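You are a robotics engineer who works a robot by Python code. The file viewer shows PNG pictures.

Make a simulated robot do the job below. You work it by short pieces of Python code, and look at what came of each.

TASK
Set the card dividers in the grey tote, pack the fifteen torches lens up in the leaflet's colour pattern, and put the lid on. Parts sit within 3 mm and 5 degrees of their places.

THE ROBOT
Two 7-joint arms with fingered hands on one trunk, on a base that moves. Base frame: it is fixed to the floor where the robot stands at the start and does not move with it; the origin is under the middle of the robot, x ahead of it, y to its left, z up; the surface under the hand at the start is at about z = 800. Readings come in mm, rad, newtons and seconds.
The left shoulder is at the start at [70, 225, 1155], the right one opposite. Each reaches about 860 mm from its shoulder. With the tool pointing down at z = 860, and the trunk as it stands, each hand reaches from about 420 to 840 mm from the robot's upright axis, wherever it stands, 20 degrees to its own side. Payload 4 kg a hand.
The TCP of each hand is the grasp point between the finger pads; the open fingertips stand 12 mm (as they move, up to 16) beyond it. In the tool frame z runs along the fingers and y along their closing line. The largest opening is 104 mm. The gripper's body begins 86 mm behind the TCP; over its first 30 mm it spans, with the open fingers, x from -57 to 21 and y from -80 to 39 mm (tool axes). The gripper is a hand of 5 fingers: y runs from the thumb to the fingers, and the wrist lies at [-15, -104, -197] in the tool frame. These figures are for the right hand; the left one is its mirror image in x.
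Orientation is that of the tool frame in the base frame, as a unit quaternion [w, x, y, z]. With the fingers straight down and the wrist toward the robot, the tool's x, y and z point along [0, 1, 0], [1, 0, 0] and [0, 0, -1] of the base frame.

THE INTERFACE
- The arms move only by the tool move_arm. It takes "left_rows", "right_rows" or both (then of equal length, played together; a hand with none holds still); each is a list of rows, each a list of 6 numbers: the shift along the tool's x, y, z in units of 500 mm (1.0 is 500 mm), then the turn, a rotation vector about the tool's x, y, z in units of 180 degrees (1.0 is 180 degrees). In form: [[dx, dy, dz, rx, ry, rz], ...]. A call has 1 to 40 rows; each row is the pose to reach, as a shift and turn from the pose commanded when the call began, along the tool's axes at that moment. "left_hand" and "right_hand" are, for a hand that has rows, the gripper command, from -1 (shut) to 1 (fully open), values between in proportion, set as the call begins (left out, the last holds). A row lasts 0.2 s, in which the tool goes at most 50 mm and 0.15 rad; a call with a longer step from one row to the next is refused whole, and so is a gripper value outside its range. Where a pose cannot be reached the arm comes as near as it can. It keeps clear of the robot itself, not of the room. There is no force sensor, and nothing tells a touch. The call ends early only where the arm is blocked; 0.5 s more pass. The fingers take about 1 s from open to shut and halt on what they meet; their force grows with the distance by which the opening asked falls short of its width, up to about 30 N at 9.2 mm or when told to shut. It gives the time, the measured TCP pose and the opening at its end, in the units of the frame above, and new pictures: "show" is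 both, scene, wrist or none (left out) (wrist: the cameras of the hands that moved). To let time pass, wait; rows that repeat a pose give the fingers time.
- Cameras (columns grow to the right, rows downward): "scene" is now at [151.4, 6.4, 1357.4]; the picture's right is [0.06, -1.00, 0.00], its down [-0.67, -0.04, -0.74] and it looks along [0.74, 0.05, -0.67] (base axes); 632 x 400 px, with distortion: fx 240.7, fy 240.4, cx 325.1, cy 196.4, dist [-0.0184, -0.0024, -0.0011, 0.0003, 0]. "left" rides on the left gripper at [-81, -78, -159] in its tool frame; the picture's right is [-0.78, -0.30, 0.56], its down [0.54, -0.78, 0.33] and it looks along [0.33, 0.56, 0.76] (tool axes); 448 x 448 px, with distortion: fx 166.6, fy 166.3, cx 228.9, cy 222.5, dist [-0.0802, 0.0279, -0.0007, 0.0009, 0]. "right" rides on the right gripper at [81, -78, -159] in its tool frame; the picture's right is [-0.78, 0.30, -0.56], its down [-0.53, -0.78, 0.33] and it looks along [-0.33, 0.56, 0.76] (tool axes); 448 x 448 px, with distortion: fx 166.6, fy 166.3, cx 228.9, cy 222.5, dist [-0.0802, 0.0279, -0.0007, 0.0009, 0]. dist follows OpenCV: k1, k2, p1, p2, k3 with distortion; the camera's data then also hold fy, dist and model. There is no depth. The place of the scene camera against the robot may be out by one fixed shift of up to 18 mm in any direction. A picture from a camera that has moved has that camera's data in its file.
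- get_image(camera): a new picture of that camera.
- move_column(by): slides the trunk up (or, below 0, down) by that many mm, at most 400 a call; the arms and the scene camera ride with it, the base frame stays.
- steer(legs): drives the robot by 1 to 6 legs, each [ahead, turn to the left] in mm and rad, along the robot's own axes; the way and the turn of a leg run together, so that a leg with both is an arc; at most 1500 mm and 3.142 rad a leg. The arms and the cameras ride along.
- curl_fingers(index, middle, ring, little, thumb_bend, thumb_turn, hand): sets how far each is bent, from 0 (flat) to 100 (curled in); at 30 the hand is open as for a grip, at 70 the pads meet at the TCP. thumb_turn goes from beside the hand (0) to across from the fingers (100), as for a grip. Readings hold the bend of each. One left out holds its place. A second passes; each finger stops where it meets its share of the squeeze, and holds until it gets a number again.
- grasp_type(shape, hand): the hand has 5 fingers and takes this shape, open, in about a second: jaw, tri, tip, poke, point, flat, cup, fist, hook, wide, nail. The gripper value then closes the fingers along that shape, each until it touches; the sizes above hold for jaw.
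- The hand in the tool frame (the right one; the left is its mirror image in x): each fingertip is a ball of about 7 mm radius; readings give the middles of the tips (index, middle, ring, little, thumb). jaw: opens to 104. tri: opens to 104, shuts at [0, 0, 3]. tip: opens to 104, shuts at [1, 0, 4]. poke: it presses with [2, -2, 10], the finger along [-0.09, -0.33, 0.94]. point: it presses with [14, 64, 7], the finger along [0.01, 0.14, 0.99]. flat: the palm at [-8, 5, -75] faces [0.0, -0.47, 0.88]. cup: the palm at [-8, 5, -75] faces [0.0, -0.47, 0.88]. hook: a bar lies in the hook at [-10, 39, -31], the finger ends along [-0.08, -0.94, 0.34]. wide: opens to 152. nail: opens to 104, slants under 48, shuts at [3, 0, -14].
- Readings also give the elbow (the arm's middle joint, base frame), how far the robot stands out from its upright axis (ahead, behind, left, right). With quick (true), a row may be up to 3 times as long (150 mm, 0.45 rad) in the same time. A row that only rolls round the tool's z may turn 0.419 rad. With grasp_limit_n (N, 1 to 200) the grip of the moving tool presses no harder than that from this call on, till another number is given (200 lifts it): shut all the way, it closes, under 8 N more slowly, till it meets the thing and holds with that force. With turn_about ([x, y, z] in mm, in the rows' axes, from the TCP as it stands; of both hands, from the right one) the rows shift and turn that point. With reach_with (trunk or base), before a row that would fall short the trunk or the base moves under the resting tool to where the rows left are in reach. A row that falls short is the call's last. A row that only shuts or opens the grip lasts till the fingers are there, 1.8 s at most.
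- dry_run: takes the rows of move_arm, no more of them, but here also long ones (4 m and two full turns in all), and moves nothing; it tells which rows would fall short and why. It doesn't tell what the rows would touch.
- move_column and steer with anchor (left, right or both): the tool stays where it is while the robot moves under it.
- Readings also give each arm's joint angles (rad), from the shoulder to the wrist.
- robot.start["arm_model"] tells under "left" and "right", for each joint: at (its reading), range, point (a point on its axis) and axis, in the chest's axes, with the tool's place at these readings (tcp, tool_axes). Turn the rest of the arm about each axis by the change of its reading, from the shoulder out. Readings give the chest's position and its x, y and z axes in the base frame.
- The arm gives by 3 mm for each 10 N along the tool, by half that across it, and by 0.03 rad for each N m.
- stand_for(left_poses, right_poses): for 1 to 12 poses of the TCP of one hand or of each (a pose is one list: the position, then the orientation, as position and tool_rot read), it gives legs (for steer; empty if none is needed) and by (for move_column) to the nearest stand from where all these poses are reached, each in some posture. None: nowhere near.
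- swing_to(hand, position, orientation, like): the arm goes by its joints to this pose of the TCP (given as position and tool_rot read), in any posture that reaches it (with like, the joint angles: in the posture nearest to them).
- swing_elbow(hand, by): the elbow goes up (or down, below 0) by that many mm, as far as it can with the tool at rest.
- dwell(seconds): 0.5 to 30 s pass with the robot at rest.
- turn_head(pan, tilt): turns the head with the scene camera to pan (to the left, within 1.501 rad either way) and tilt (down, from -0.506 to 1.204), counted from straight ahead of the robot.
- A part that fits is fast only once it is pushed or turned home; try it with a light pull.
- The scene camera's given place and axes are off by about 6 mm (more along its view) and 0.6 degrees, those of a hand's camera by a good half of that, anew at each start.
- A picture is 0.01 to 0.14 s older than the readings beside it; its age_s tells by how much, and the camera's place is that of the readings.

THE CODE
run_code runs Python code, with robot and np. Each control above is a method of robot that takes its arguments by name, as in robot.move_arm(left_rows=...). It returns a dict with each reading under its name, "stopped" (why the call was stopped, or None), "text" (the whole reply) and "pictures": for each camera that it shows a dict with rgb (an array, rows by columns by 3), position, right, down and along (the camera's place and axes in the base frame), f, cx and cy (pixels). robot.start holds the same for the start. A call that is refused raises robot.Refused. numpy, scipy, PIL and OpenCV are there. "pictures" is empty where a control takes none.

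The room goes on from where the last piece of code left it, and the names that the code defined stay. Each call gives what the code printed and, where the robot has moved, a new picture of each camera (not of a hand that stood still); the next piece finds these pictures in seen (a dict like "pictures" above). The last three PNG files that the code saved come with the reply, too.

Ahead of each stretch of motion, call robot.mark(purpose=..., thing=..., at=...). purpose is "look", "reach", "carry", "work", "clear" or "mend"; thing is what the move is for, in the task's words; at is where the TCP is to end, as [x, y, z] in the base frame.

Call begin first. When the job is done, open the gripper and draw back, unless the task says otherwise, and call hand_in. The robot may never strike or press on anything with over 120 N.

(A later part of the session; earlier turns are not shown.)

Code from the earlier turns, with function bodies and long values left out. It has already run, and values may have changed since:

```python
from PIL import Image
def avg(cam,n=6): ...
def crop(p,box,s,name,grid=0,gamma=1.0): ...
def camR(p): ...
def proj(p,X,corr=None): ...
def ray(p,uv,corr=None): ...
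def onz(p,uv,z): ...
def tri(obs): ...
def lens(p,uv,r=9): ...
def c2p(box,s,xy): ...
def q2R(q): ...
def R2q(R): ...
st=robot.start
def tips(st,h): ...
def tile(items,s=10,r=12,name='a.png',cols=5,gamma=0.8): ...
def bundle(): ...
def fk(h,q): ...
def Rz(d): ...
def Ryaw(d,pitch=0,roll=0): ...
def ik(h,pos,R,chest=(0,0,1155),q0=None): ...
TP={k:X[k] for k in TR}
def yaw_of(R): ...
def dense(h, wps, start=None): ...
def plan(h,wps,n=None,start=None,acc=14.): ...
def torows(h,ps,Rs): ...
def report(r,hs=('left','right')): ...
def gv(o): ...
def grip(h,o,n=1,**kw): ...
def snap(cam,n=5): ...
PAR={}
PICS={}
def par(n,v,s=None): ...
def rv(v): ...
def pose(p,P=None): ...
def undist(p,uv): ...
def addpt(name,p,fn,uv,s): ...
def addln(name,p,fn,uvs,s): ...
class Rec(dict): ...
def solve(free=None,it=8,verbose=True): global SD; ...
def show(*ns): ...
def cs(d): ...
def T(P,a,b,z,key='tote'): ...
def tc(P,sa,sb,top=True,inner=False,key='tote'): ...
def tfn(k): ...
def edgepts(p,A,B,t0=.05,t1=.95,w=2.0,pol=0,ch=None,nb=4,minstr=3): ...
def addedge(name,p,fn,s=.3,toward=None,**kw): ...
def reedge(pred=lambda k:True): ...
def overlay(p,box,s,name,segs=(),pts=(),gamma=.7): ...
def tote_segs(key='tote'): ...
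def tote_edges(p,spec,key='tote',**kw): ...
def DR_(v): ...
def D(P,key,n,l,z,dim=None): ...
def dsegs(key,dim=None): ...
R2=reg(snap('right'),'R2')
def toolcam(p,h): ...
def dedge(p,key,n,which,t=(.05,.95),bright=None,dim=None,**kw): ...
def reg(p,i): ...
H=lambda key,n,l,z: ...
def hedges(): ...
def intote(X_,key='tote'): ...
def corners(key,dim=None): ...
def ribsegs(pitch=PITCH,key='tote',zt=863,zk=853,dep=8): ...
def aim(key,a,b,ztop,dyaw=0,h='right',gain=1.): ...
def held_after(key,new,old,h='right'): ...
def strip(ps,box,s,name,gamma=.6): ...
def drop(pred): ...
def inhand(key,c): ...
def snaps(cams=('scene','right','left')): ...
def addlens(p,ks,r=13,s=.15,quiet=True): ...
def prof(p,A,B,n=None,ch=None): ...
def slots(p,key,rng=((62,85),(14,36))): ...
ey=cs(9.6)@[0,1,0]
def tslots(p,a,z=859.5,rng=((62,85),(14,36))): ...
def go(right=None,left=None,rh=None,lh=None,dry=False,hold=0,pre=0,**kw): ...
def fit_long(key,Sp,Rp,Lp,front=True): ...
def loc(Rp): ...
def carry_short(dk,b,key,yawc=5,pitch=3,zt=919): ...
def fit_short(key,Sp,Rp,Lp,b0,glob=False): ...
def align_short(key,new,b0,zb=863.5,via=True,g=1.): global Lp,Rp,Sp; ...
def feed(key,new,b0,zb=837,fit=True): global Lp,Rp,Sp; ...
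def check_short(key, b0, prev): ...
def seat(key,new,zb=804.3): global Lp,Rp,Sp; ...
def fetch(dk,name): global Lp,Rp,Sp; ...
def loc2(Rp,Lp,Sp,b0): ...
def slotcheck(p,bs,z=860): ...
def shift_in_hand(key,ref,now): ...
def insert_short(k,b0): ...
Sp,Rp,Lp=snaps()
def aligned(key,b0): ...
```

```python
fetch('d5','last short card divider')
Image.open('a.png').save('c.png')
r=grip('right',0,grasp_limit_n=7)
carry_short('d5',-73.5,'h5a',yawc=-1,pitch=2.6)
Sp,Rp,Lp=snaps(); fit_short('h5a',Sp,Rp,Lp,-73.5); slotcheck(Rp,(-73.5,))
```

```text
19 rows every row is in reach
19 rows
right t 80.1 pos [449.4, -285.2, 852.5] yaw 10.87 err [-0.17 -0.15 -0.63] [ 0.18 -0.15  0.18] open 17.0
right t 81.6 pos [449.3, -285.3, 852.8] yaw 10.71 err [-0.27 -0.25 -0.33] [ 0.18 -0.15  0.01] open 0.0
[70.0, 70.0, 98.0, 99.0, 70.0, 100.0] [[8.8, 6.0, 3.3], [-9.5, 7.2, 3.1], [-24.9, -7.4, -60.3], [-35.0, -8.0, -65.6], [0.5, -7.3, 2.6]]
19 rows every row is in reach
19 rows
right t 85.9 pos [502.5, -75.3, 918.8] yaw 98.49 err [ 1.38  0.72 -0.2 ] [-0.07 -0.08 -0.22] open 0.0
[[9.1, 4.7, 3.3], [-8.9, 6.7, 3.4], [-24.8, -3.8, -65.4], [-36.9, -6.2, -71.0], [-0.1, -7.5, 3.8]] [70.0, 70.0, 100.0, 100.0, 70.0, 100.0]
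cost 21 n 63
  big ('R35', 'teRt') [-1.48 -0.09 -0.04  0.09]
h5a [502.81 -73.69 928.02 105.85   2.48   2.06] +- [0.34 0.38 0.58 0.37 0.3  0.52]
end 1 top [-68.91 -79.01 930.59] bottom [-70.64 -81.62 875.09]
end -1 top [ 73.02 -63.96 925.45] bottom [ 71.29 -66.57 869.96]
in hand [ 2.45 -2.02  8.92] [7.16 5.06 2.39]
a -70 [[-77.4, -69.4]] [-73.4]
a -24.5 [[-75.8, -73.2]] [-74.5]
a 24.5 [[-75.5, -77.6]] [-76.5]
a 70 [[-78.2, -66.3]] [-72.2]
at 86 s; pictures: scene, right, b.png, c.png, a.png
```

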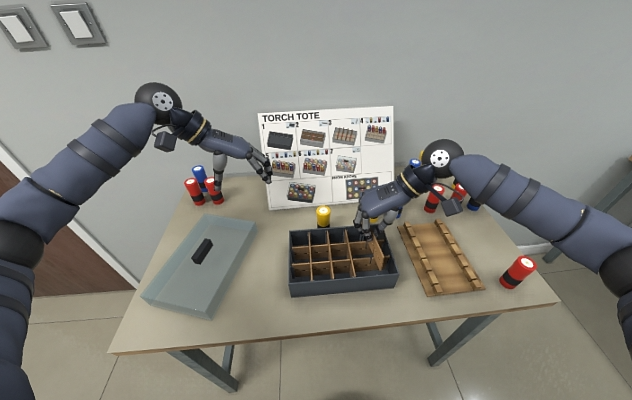

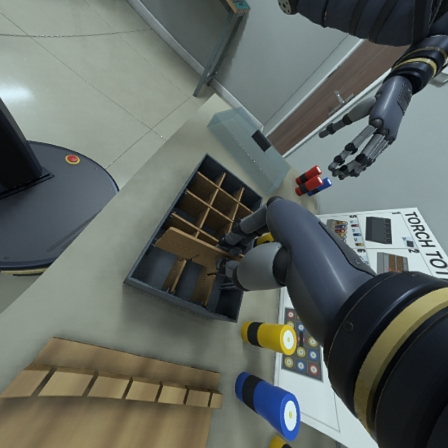

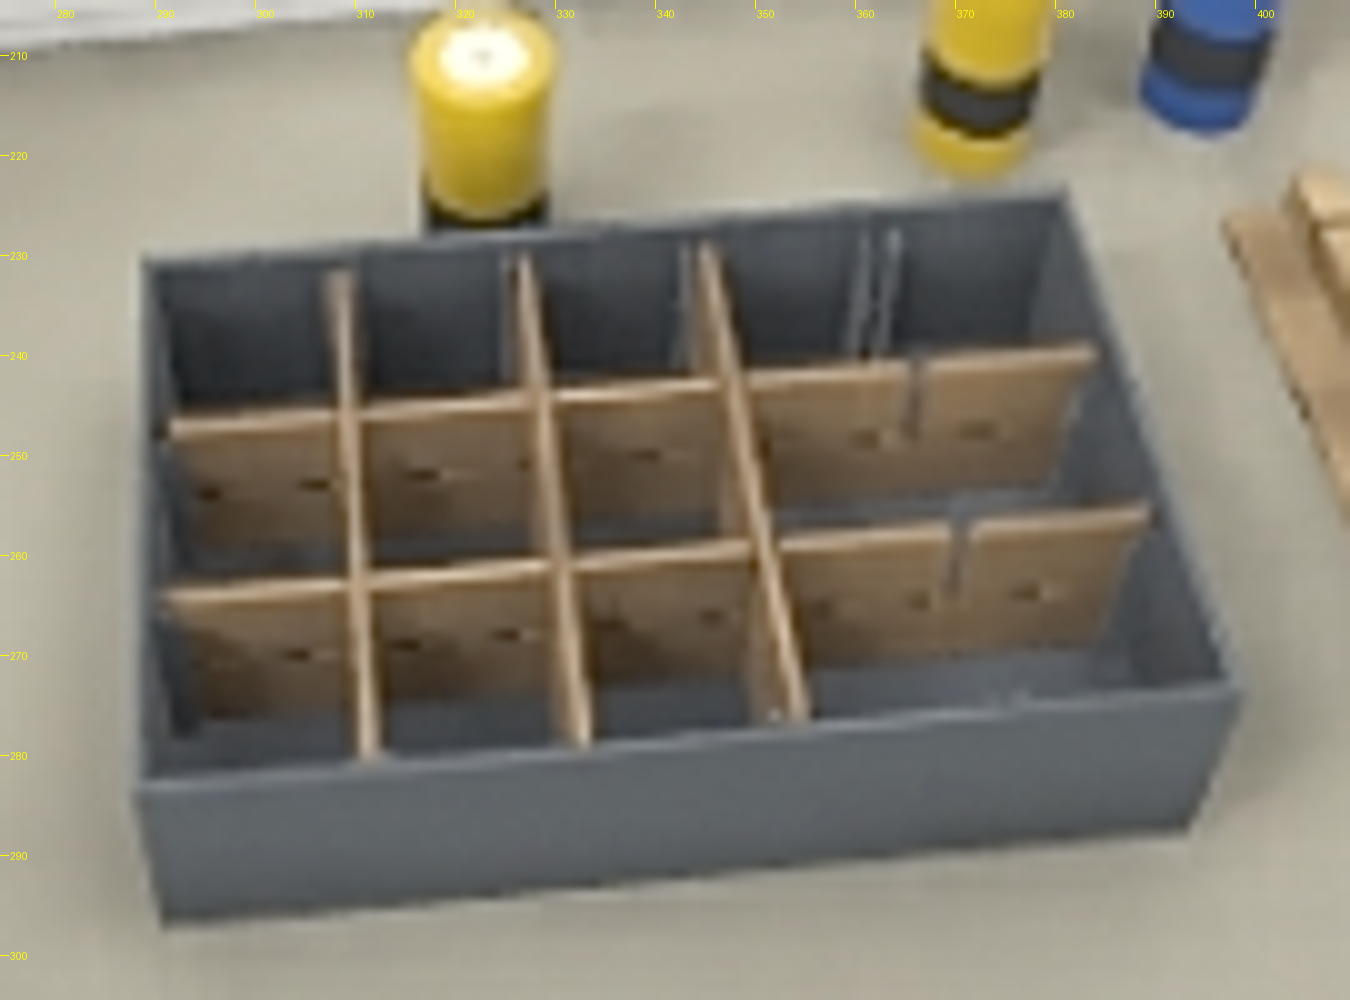

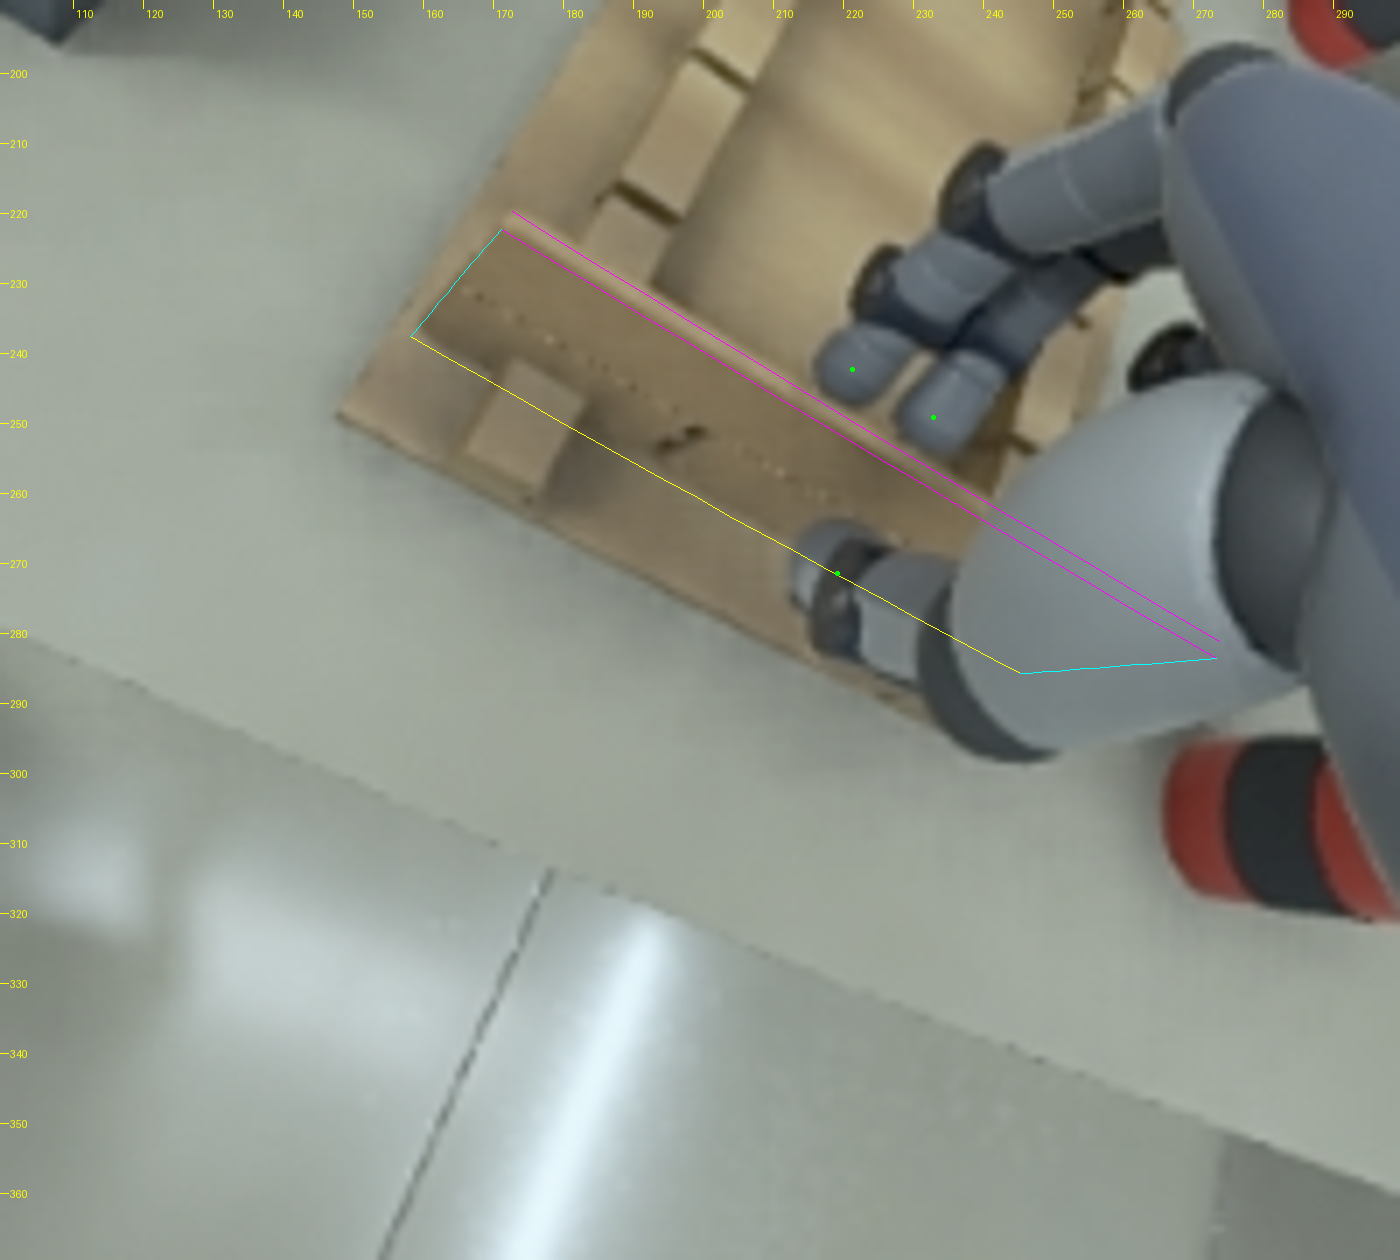

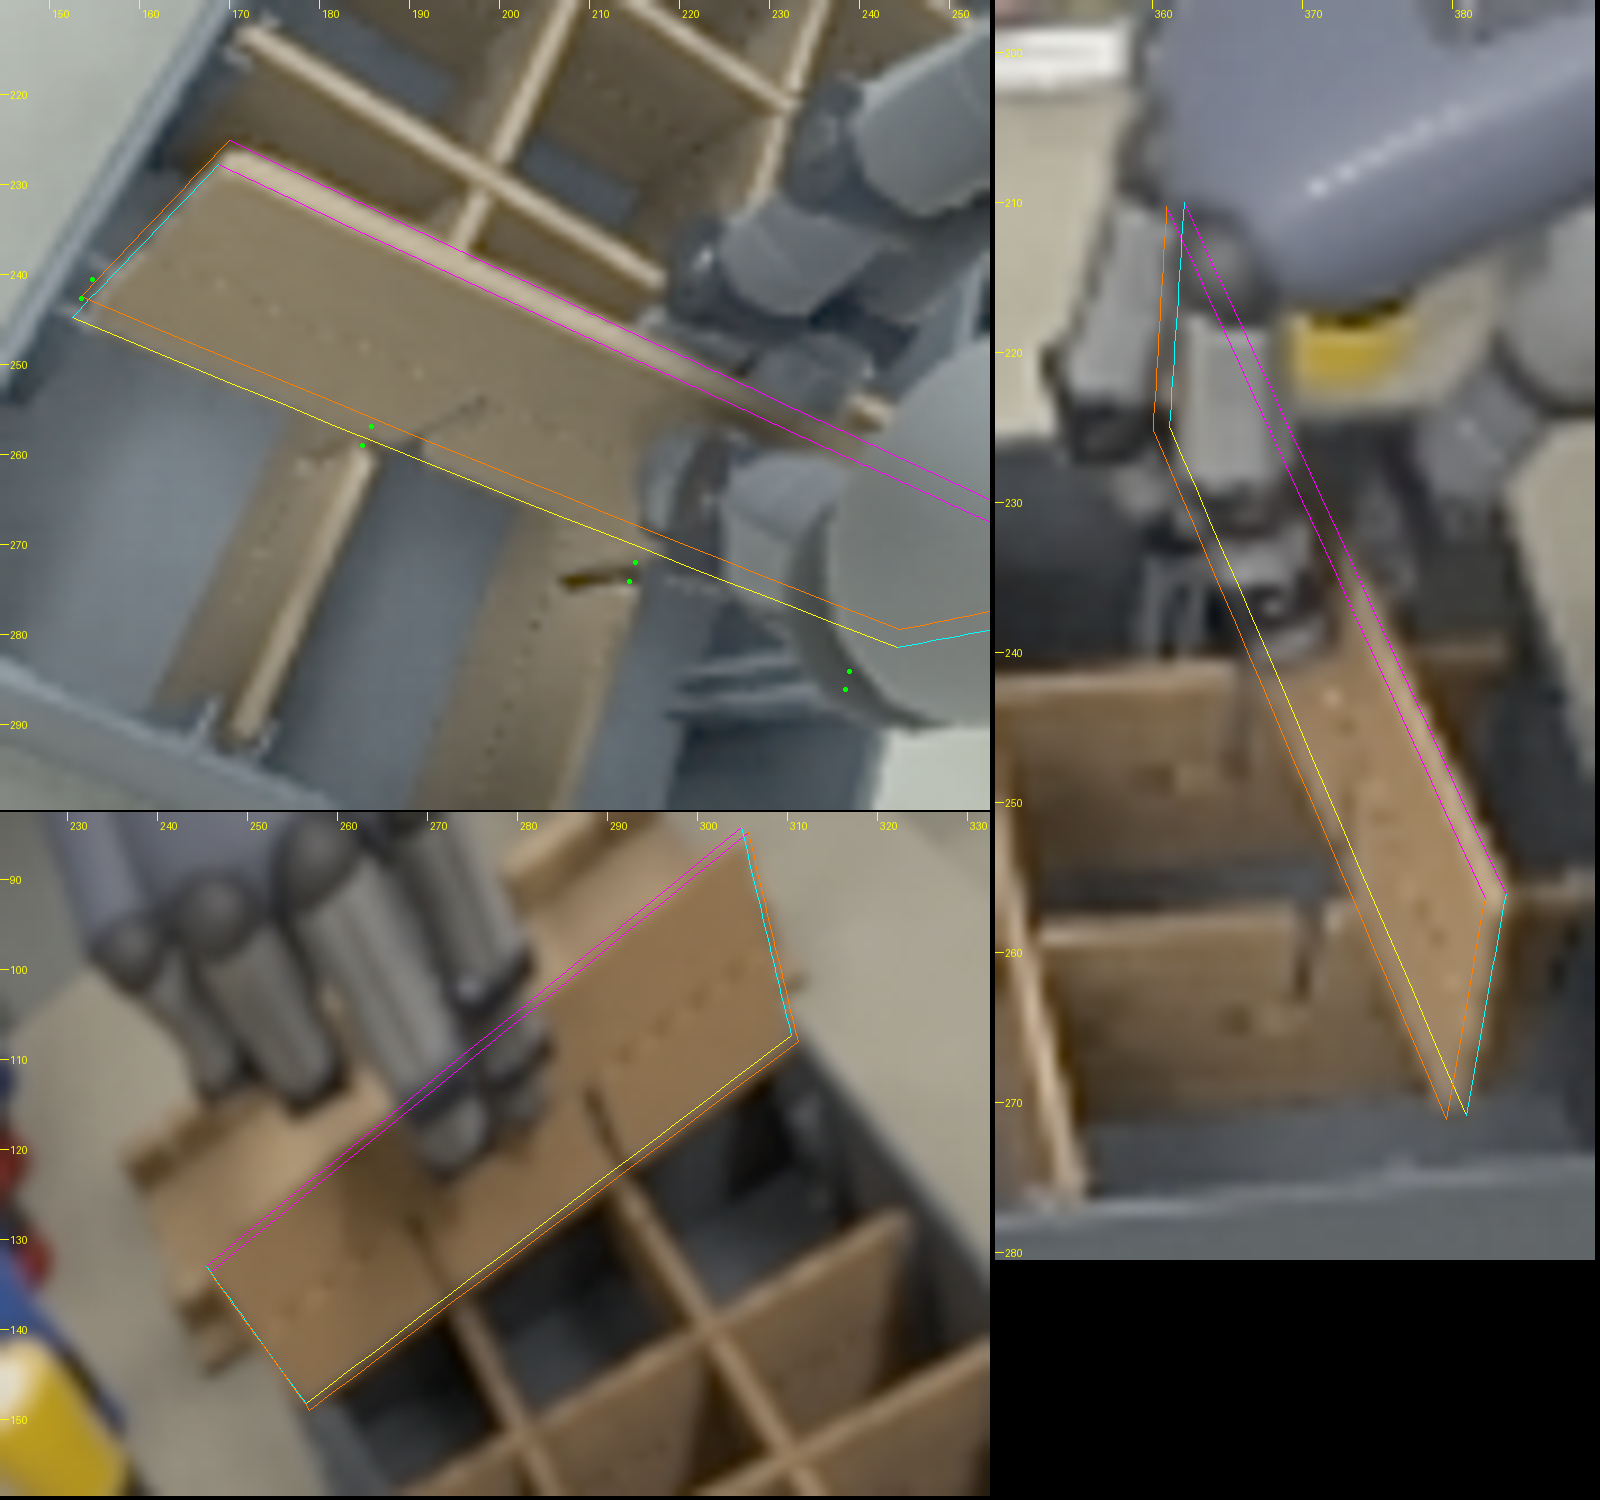

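```python
drop(lambda k:k==('R35','teRt'))
align_short('h5a','h5b',-73.5,via=True); Image.open('a.png').save('c.png')
if aligned('h5b',-73.5): insert_short('h5b',-73.5)
else: print('not aligned')
```

```text
5 rows
right t 87.3 pos [499.7, -77.9, 909.4] yaw 92.83 err [ 0.24 -0.19 -0.33] [-0.09  0.01  0.1 ] open 0.0
[[9.1, 4.7, 3.3], [-8.9, 6.7, 3.4], [-24.8, -3.8, -65.4], [-36.9, -6.2, -71.0], [-0.1, -7.5, 3.8]]
cost 23 n 63
  big ('R36', 'teFt') [ 1.14  0.04 -0.17]
h5b [500.67 -76.92 918.7   99.97   0.06   0.21] +- [0.34 0.41 0.58 0.39 0.31 0.53]
end 1 top [-72.01 -74.64 918.96] bottom [-72.22 -74.7  863.38]
end -1 top [ 70.8  -73.99 918.44] bottom [ 70.6  -74.06 862.86]
in hand [ 1.56 -1.51  8.82] [7.43 5.12 2.62]
4 rows
right t 88.5 pos [498.9, -76.6, 883.2] yaw 92.94 err [-1.25  0.37 -0.42] [-0.09  0.12  0.22] open 0.0
[[9.1, 4.7, 3.3], [-8.9, 6.7, 3.4], [-24.8, -3.8, -65.4], [-36.9, -6.2, -71.0], [-0.1, -7.5, 3.8]]
shift in hand px 0.33469917112253583
4 rows
right t 89.7 pos [500.6, -76.1, 851.0] yaw 92.94 err [0.45 0.87 0.08] [-0.09  0.12  0.22] open 0.0
[[9.1, 4.7, 3.3], [-8.9, 6.7, 3.4], [-24.8, -3.8, -65.4], [-36.9, -6.2, -71.0], [-0.1, -7.5, 3.8]]
shift in hand px 0.08726956445729062
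at 90 s; pictures: scene, right, c.png, a.png, b.png
```

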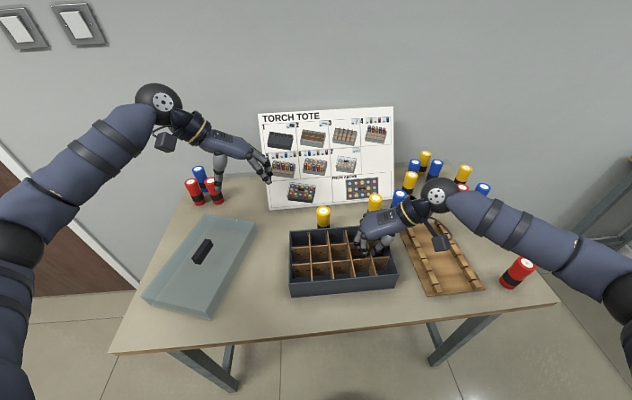

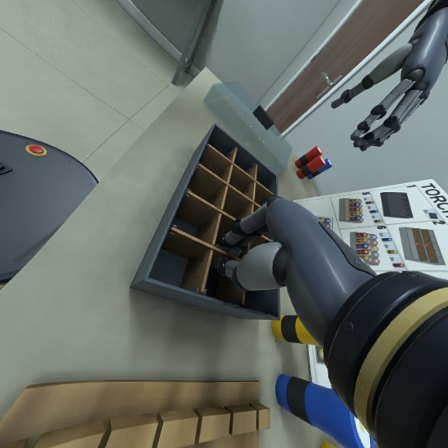

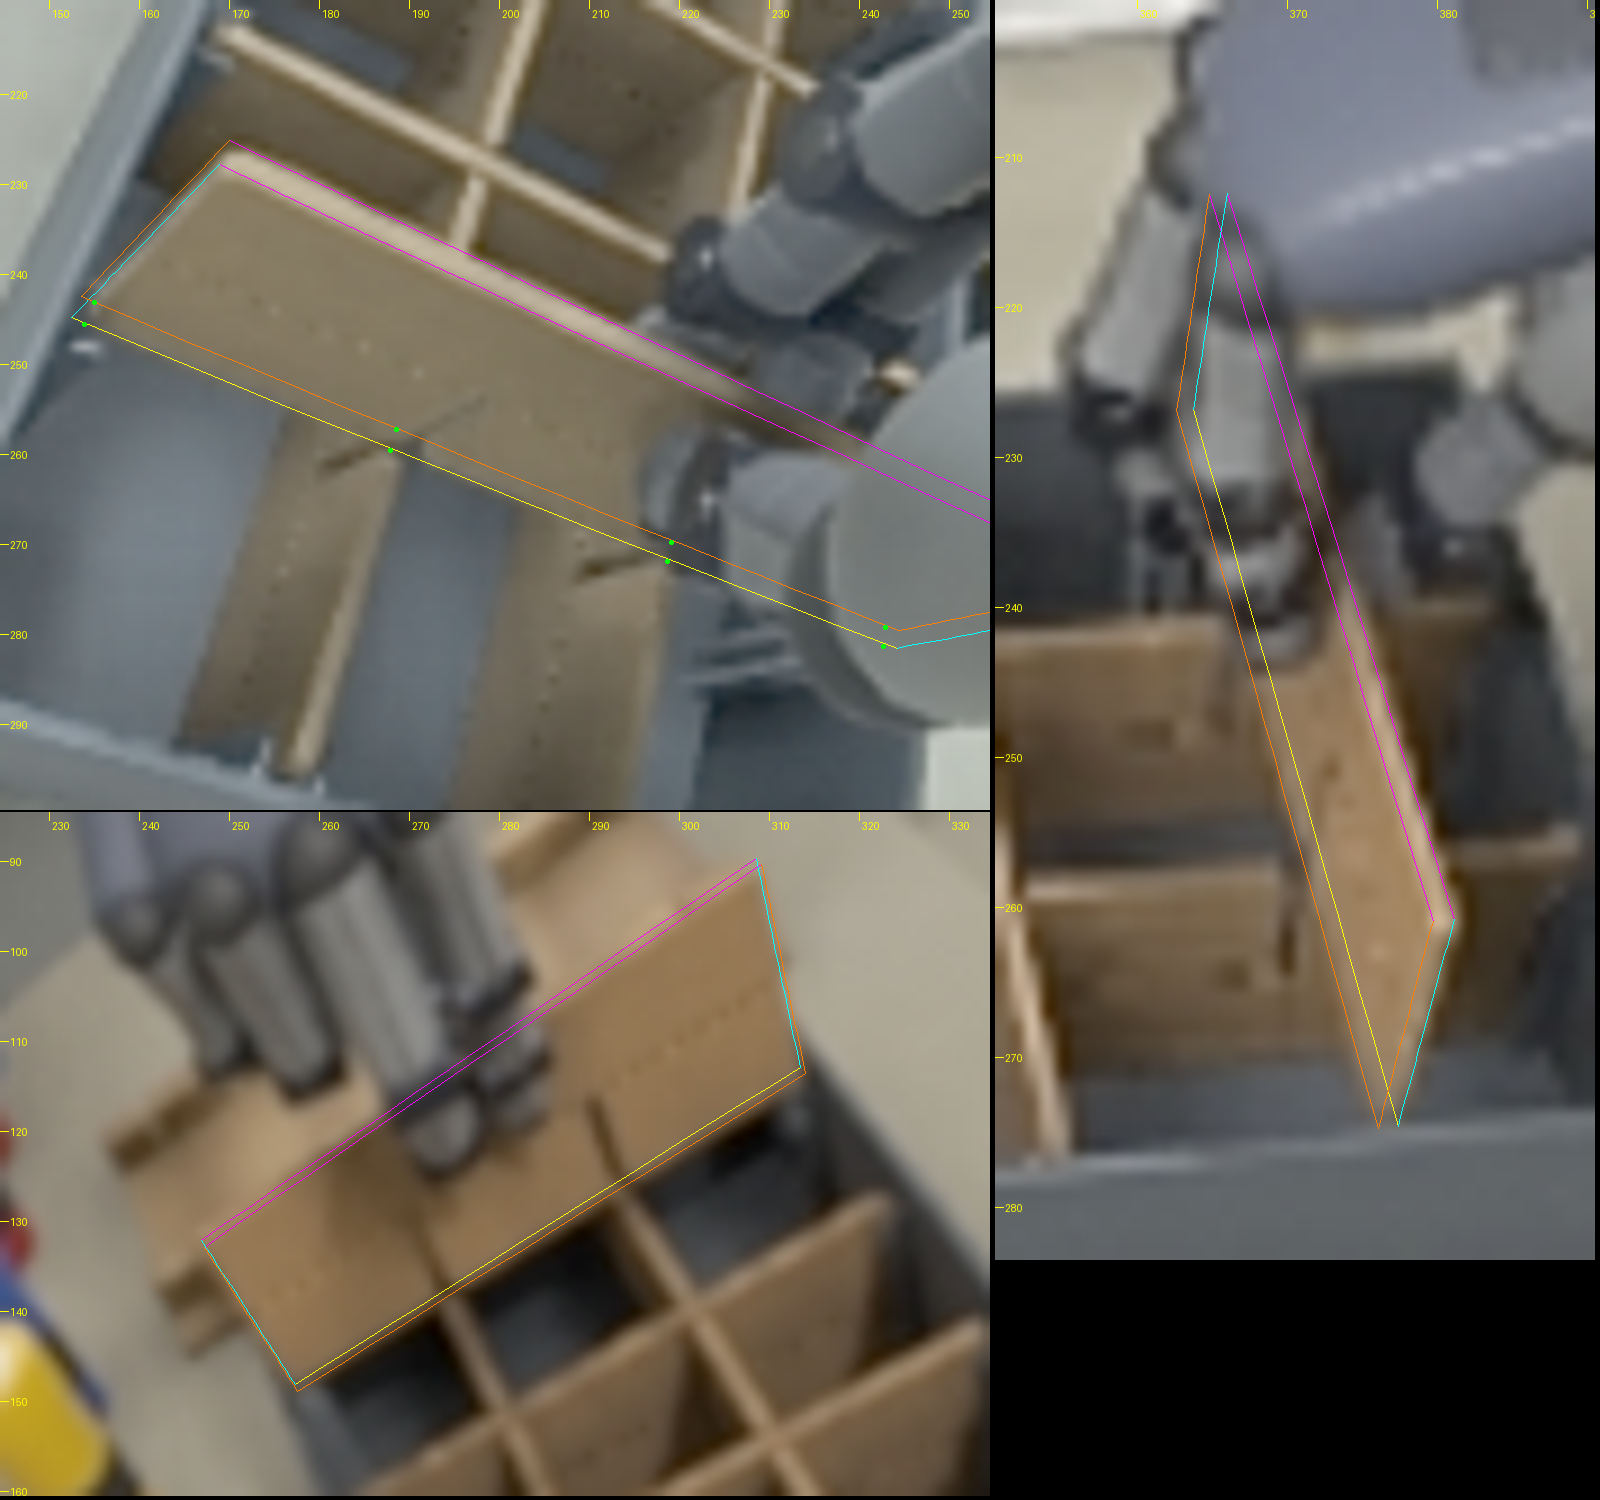

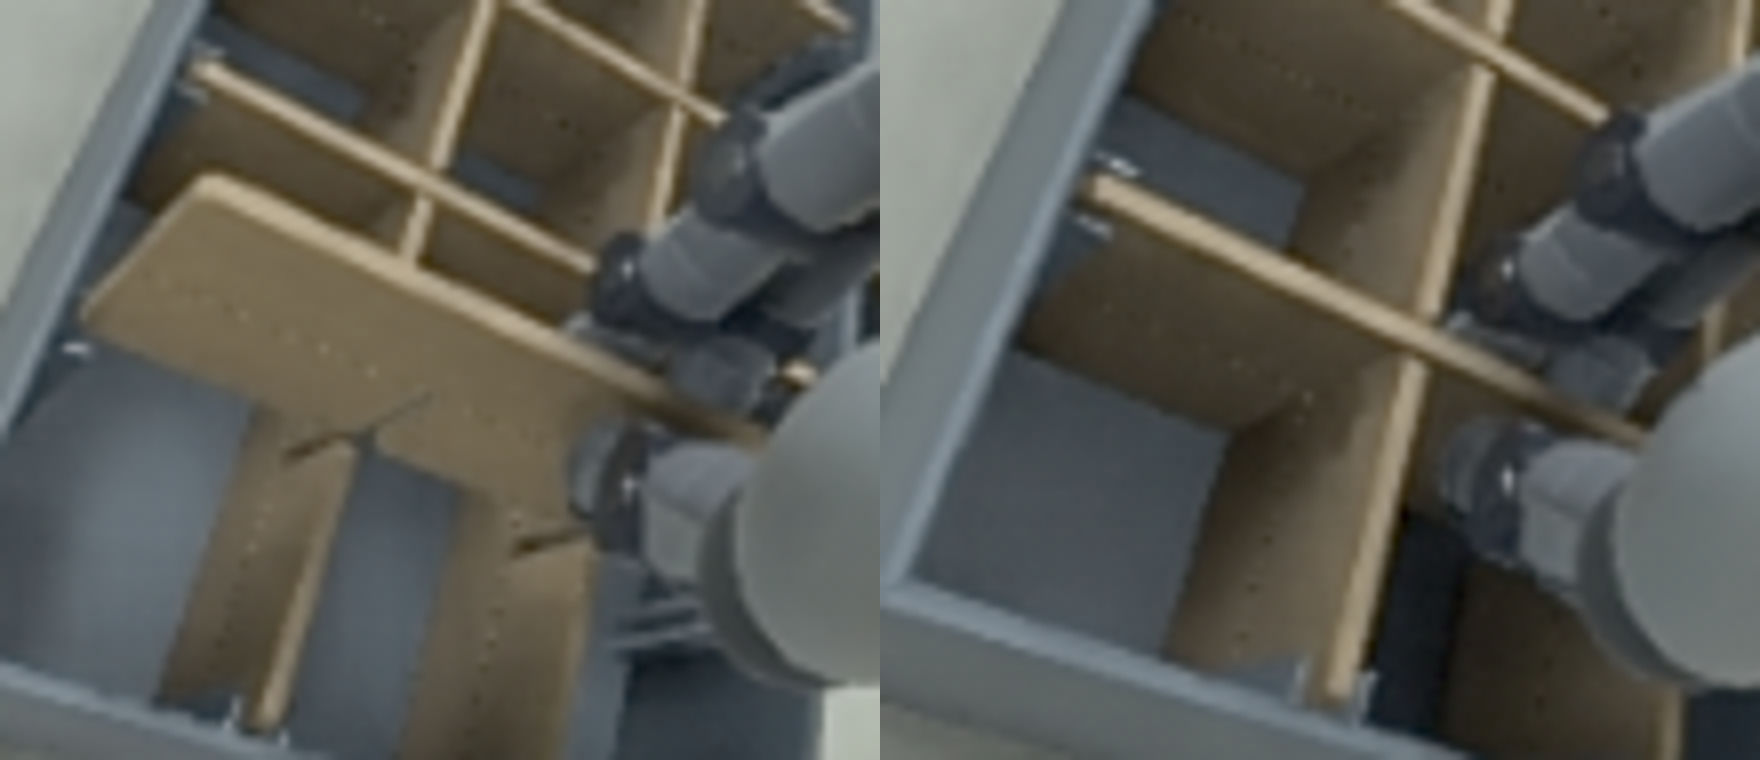

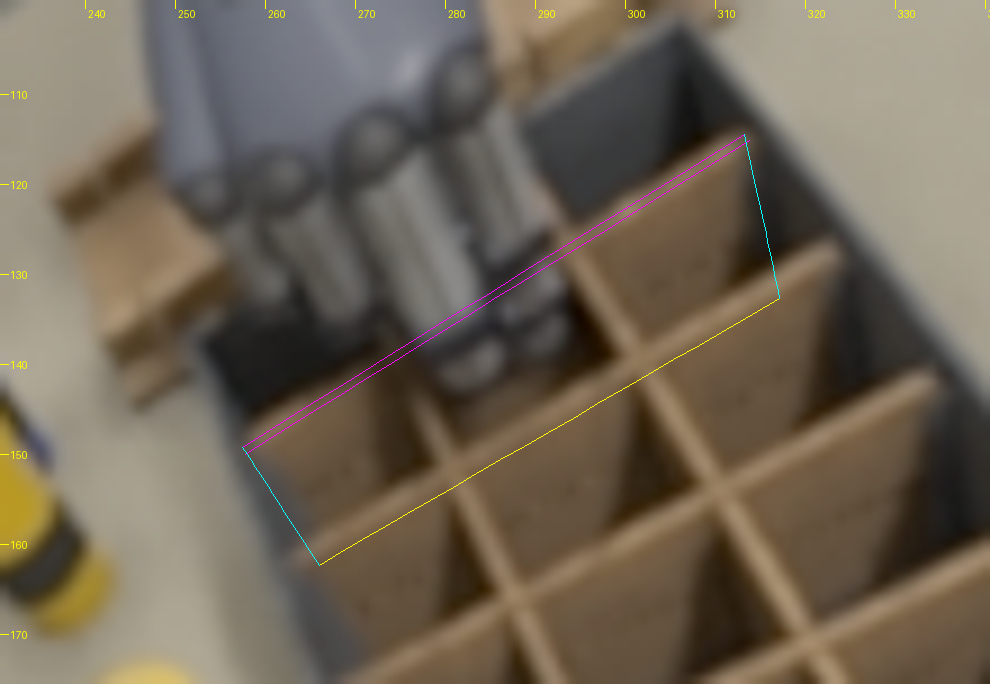

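```python
drop(lambda k:k==('R36','teFt'))
allp=list(PICS.values())
Sx=PICS['S19']; 
for i in ('S13','S19','S23','S4','S7'):
    if i in PICS:
        p=PICS[i]; addlens(p,['Y1','Y2','B1','Y3','B2','Y4','B3','R3','R4','R5','B5'],9)
p=PICS['S4']
for k,uv in (('R1',(437.5,188)),('R2',(460.5,186.5)),('B4',(483.5,186.5)),('Y5',(466,167))):
    q=lens(p,uv,9); print(k,q); addpt(k,p,tfn(k),q,.15)
solve(verbose=False)
for i in PICS:
    if i[0]=='R' and PICS[i]['st' if 'st' in PICS[i] else 'cam']!='right' and PICS[i].get('st',st)['right_position'][1]<-240: print(i,PICS[i].get('st',st)['right_position'])
show(*['t'+k for k in TP],'zT','z0','LTR','LBL')
def ring(c,r,z,n=40): a=np.linspace(0,2*np.pi,n+1); P_=np.stack([c[0]+r*np.cos(a),c[1]+r*np.sin(a),z+0*a],1); return [(P_[i],P_[i+1]) for i in range(n)]
zT=PAR['zT'][0];z0=PAR['z0'][0]
overlay(R2,(110,90,250,220),10,'a.png',sum([ring(PAR['t'+k],19,z) for k in ('Y2','B1') for z in (zT-1.5,z0)],[]))
p=PICS['R23']; overlay(p,(150,60,360,250),7,'b.png',sum([ring(PAR['t'+k],19,z) for k in TP if PAR['t'+k][1]<0 for z in (zT-1.5,)],[]))
overlay(PICS['R35'],(0,60,200,320),5,'c.png')
```

```text
R1 [437.44 188.19]
R2 [462.12 186.63]
B4 [483.72 186.05]
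Y5 [465.91 167.05]
R2 [627.3, -250.7, 853.2]
R3 [625.0, -250.5, 854.7]
R13 [591.3, -256.9, 852.0]
R19 [555.8, -263.7, 853.3]
R24 [520.9, -271.0, 853.0]
R29 [484.6, -278.9, 852.6]
R34 [449.4, -285.2, 852.5]
tY1 [598.4   46.23] +- [0.33 0.29]
tY2 [ 661.8  -101.05] +- [0.37 0.32]
tB1 [ 684.78 -174.35] +- [0.43 0.35]
tY3 [ 781.9  -226.26] +- [0.62 0.46]
tB2 [ 855.23 -251.91] +- [0.78 0.54]
tY4 [ 917.   -302.83] +- [0.94 0.65]
tB3 [ 859.41 -328.75] +- [0.84 0.62]
tR1 [ 715.33 -291.3 ] +- [0.6  0.48]
tR3 [ 464.89 -422.64] +- [0.61 0.63]
tR4 [695.04 473.69] +- [0.86 0.83]
tR5 [705.   412.57] +- [0.77 0.72]
tB5 [764.56 483.96] +- [0.96 0.89]
tY5 [ 834.14 -416.89] +- [1.07 0.88]
tR2 [ 727.69 -368.32] +- [1.03 0.79]
tB4 [ 735.15 -435.77] +- [1.11 0.89]
zT [891.56] +- [0.59]
z0 [800.18] +- [0.66]
LTR [ 906.07 -151.85 1064.16] +- [3.86 1.26 1.45]
LBL [672.57 230.12 803.88] +- [2.18 2.15 2.85]
at 90 s; pictures: a.png, b.png, c.png
```

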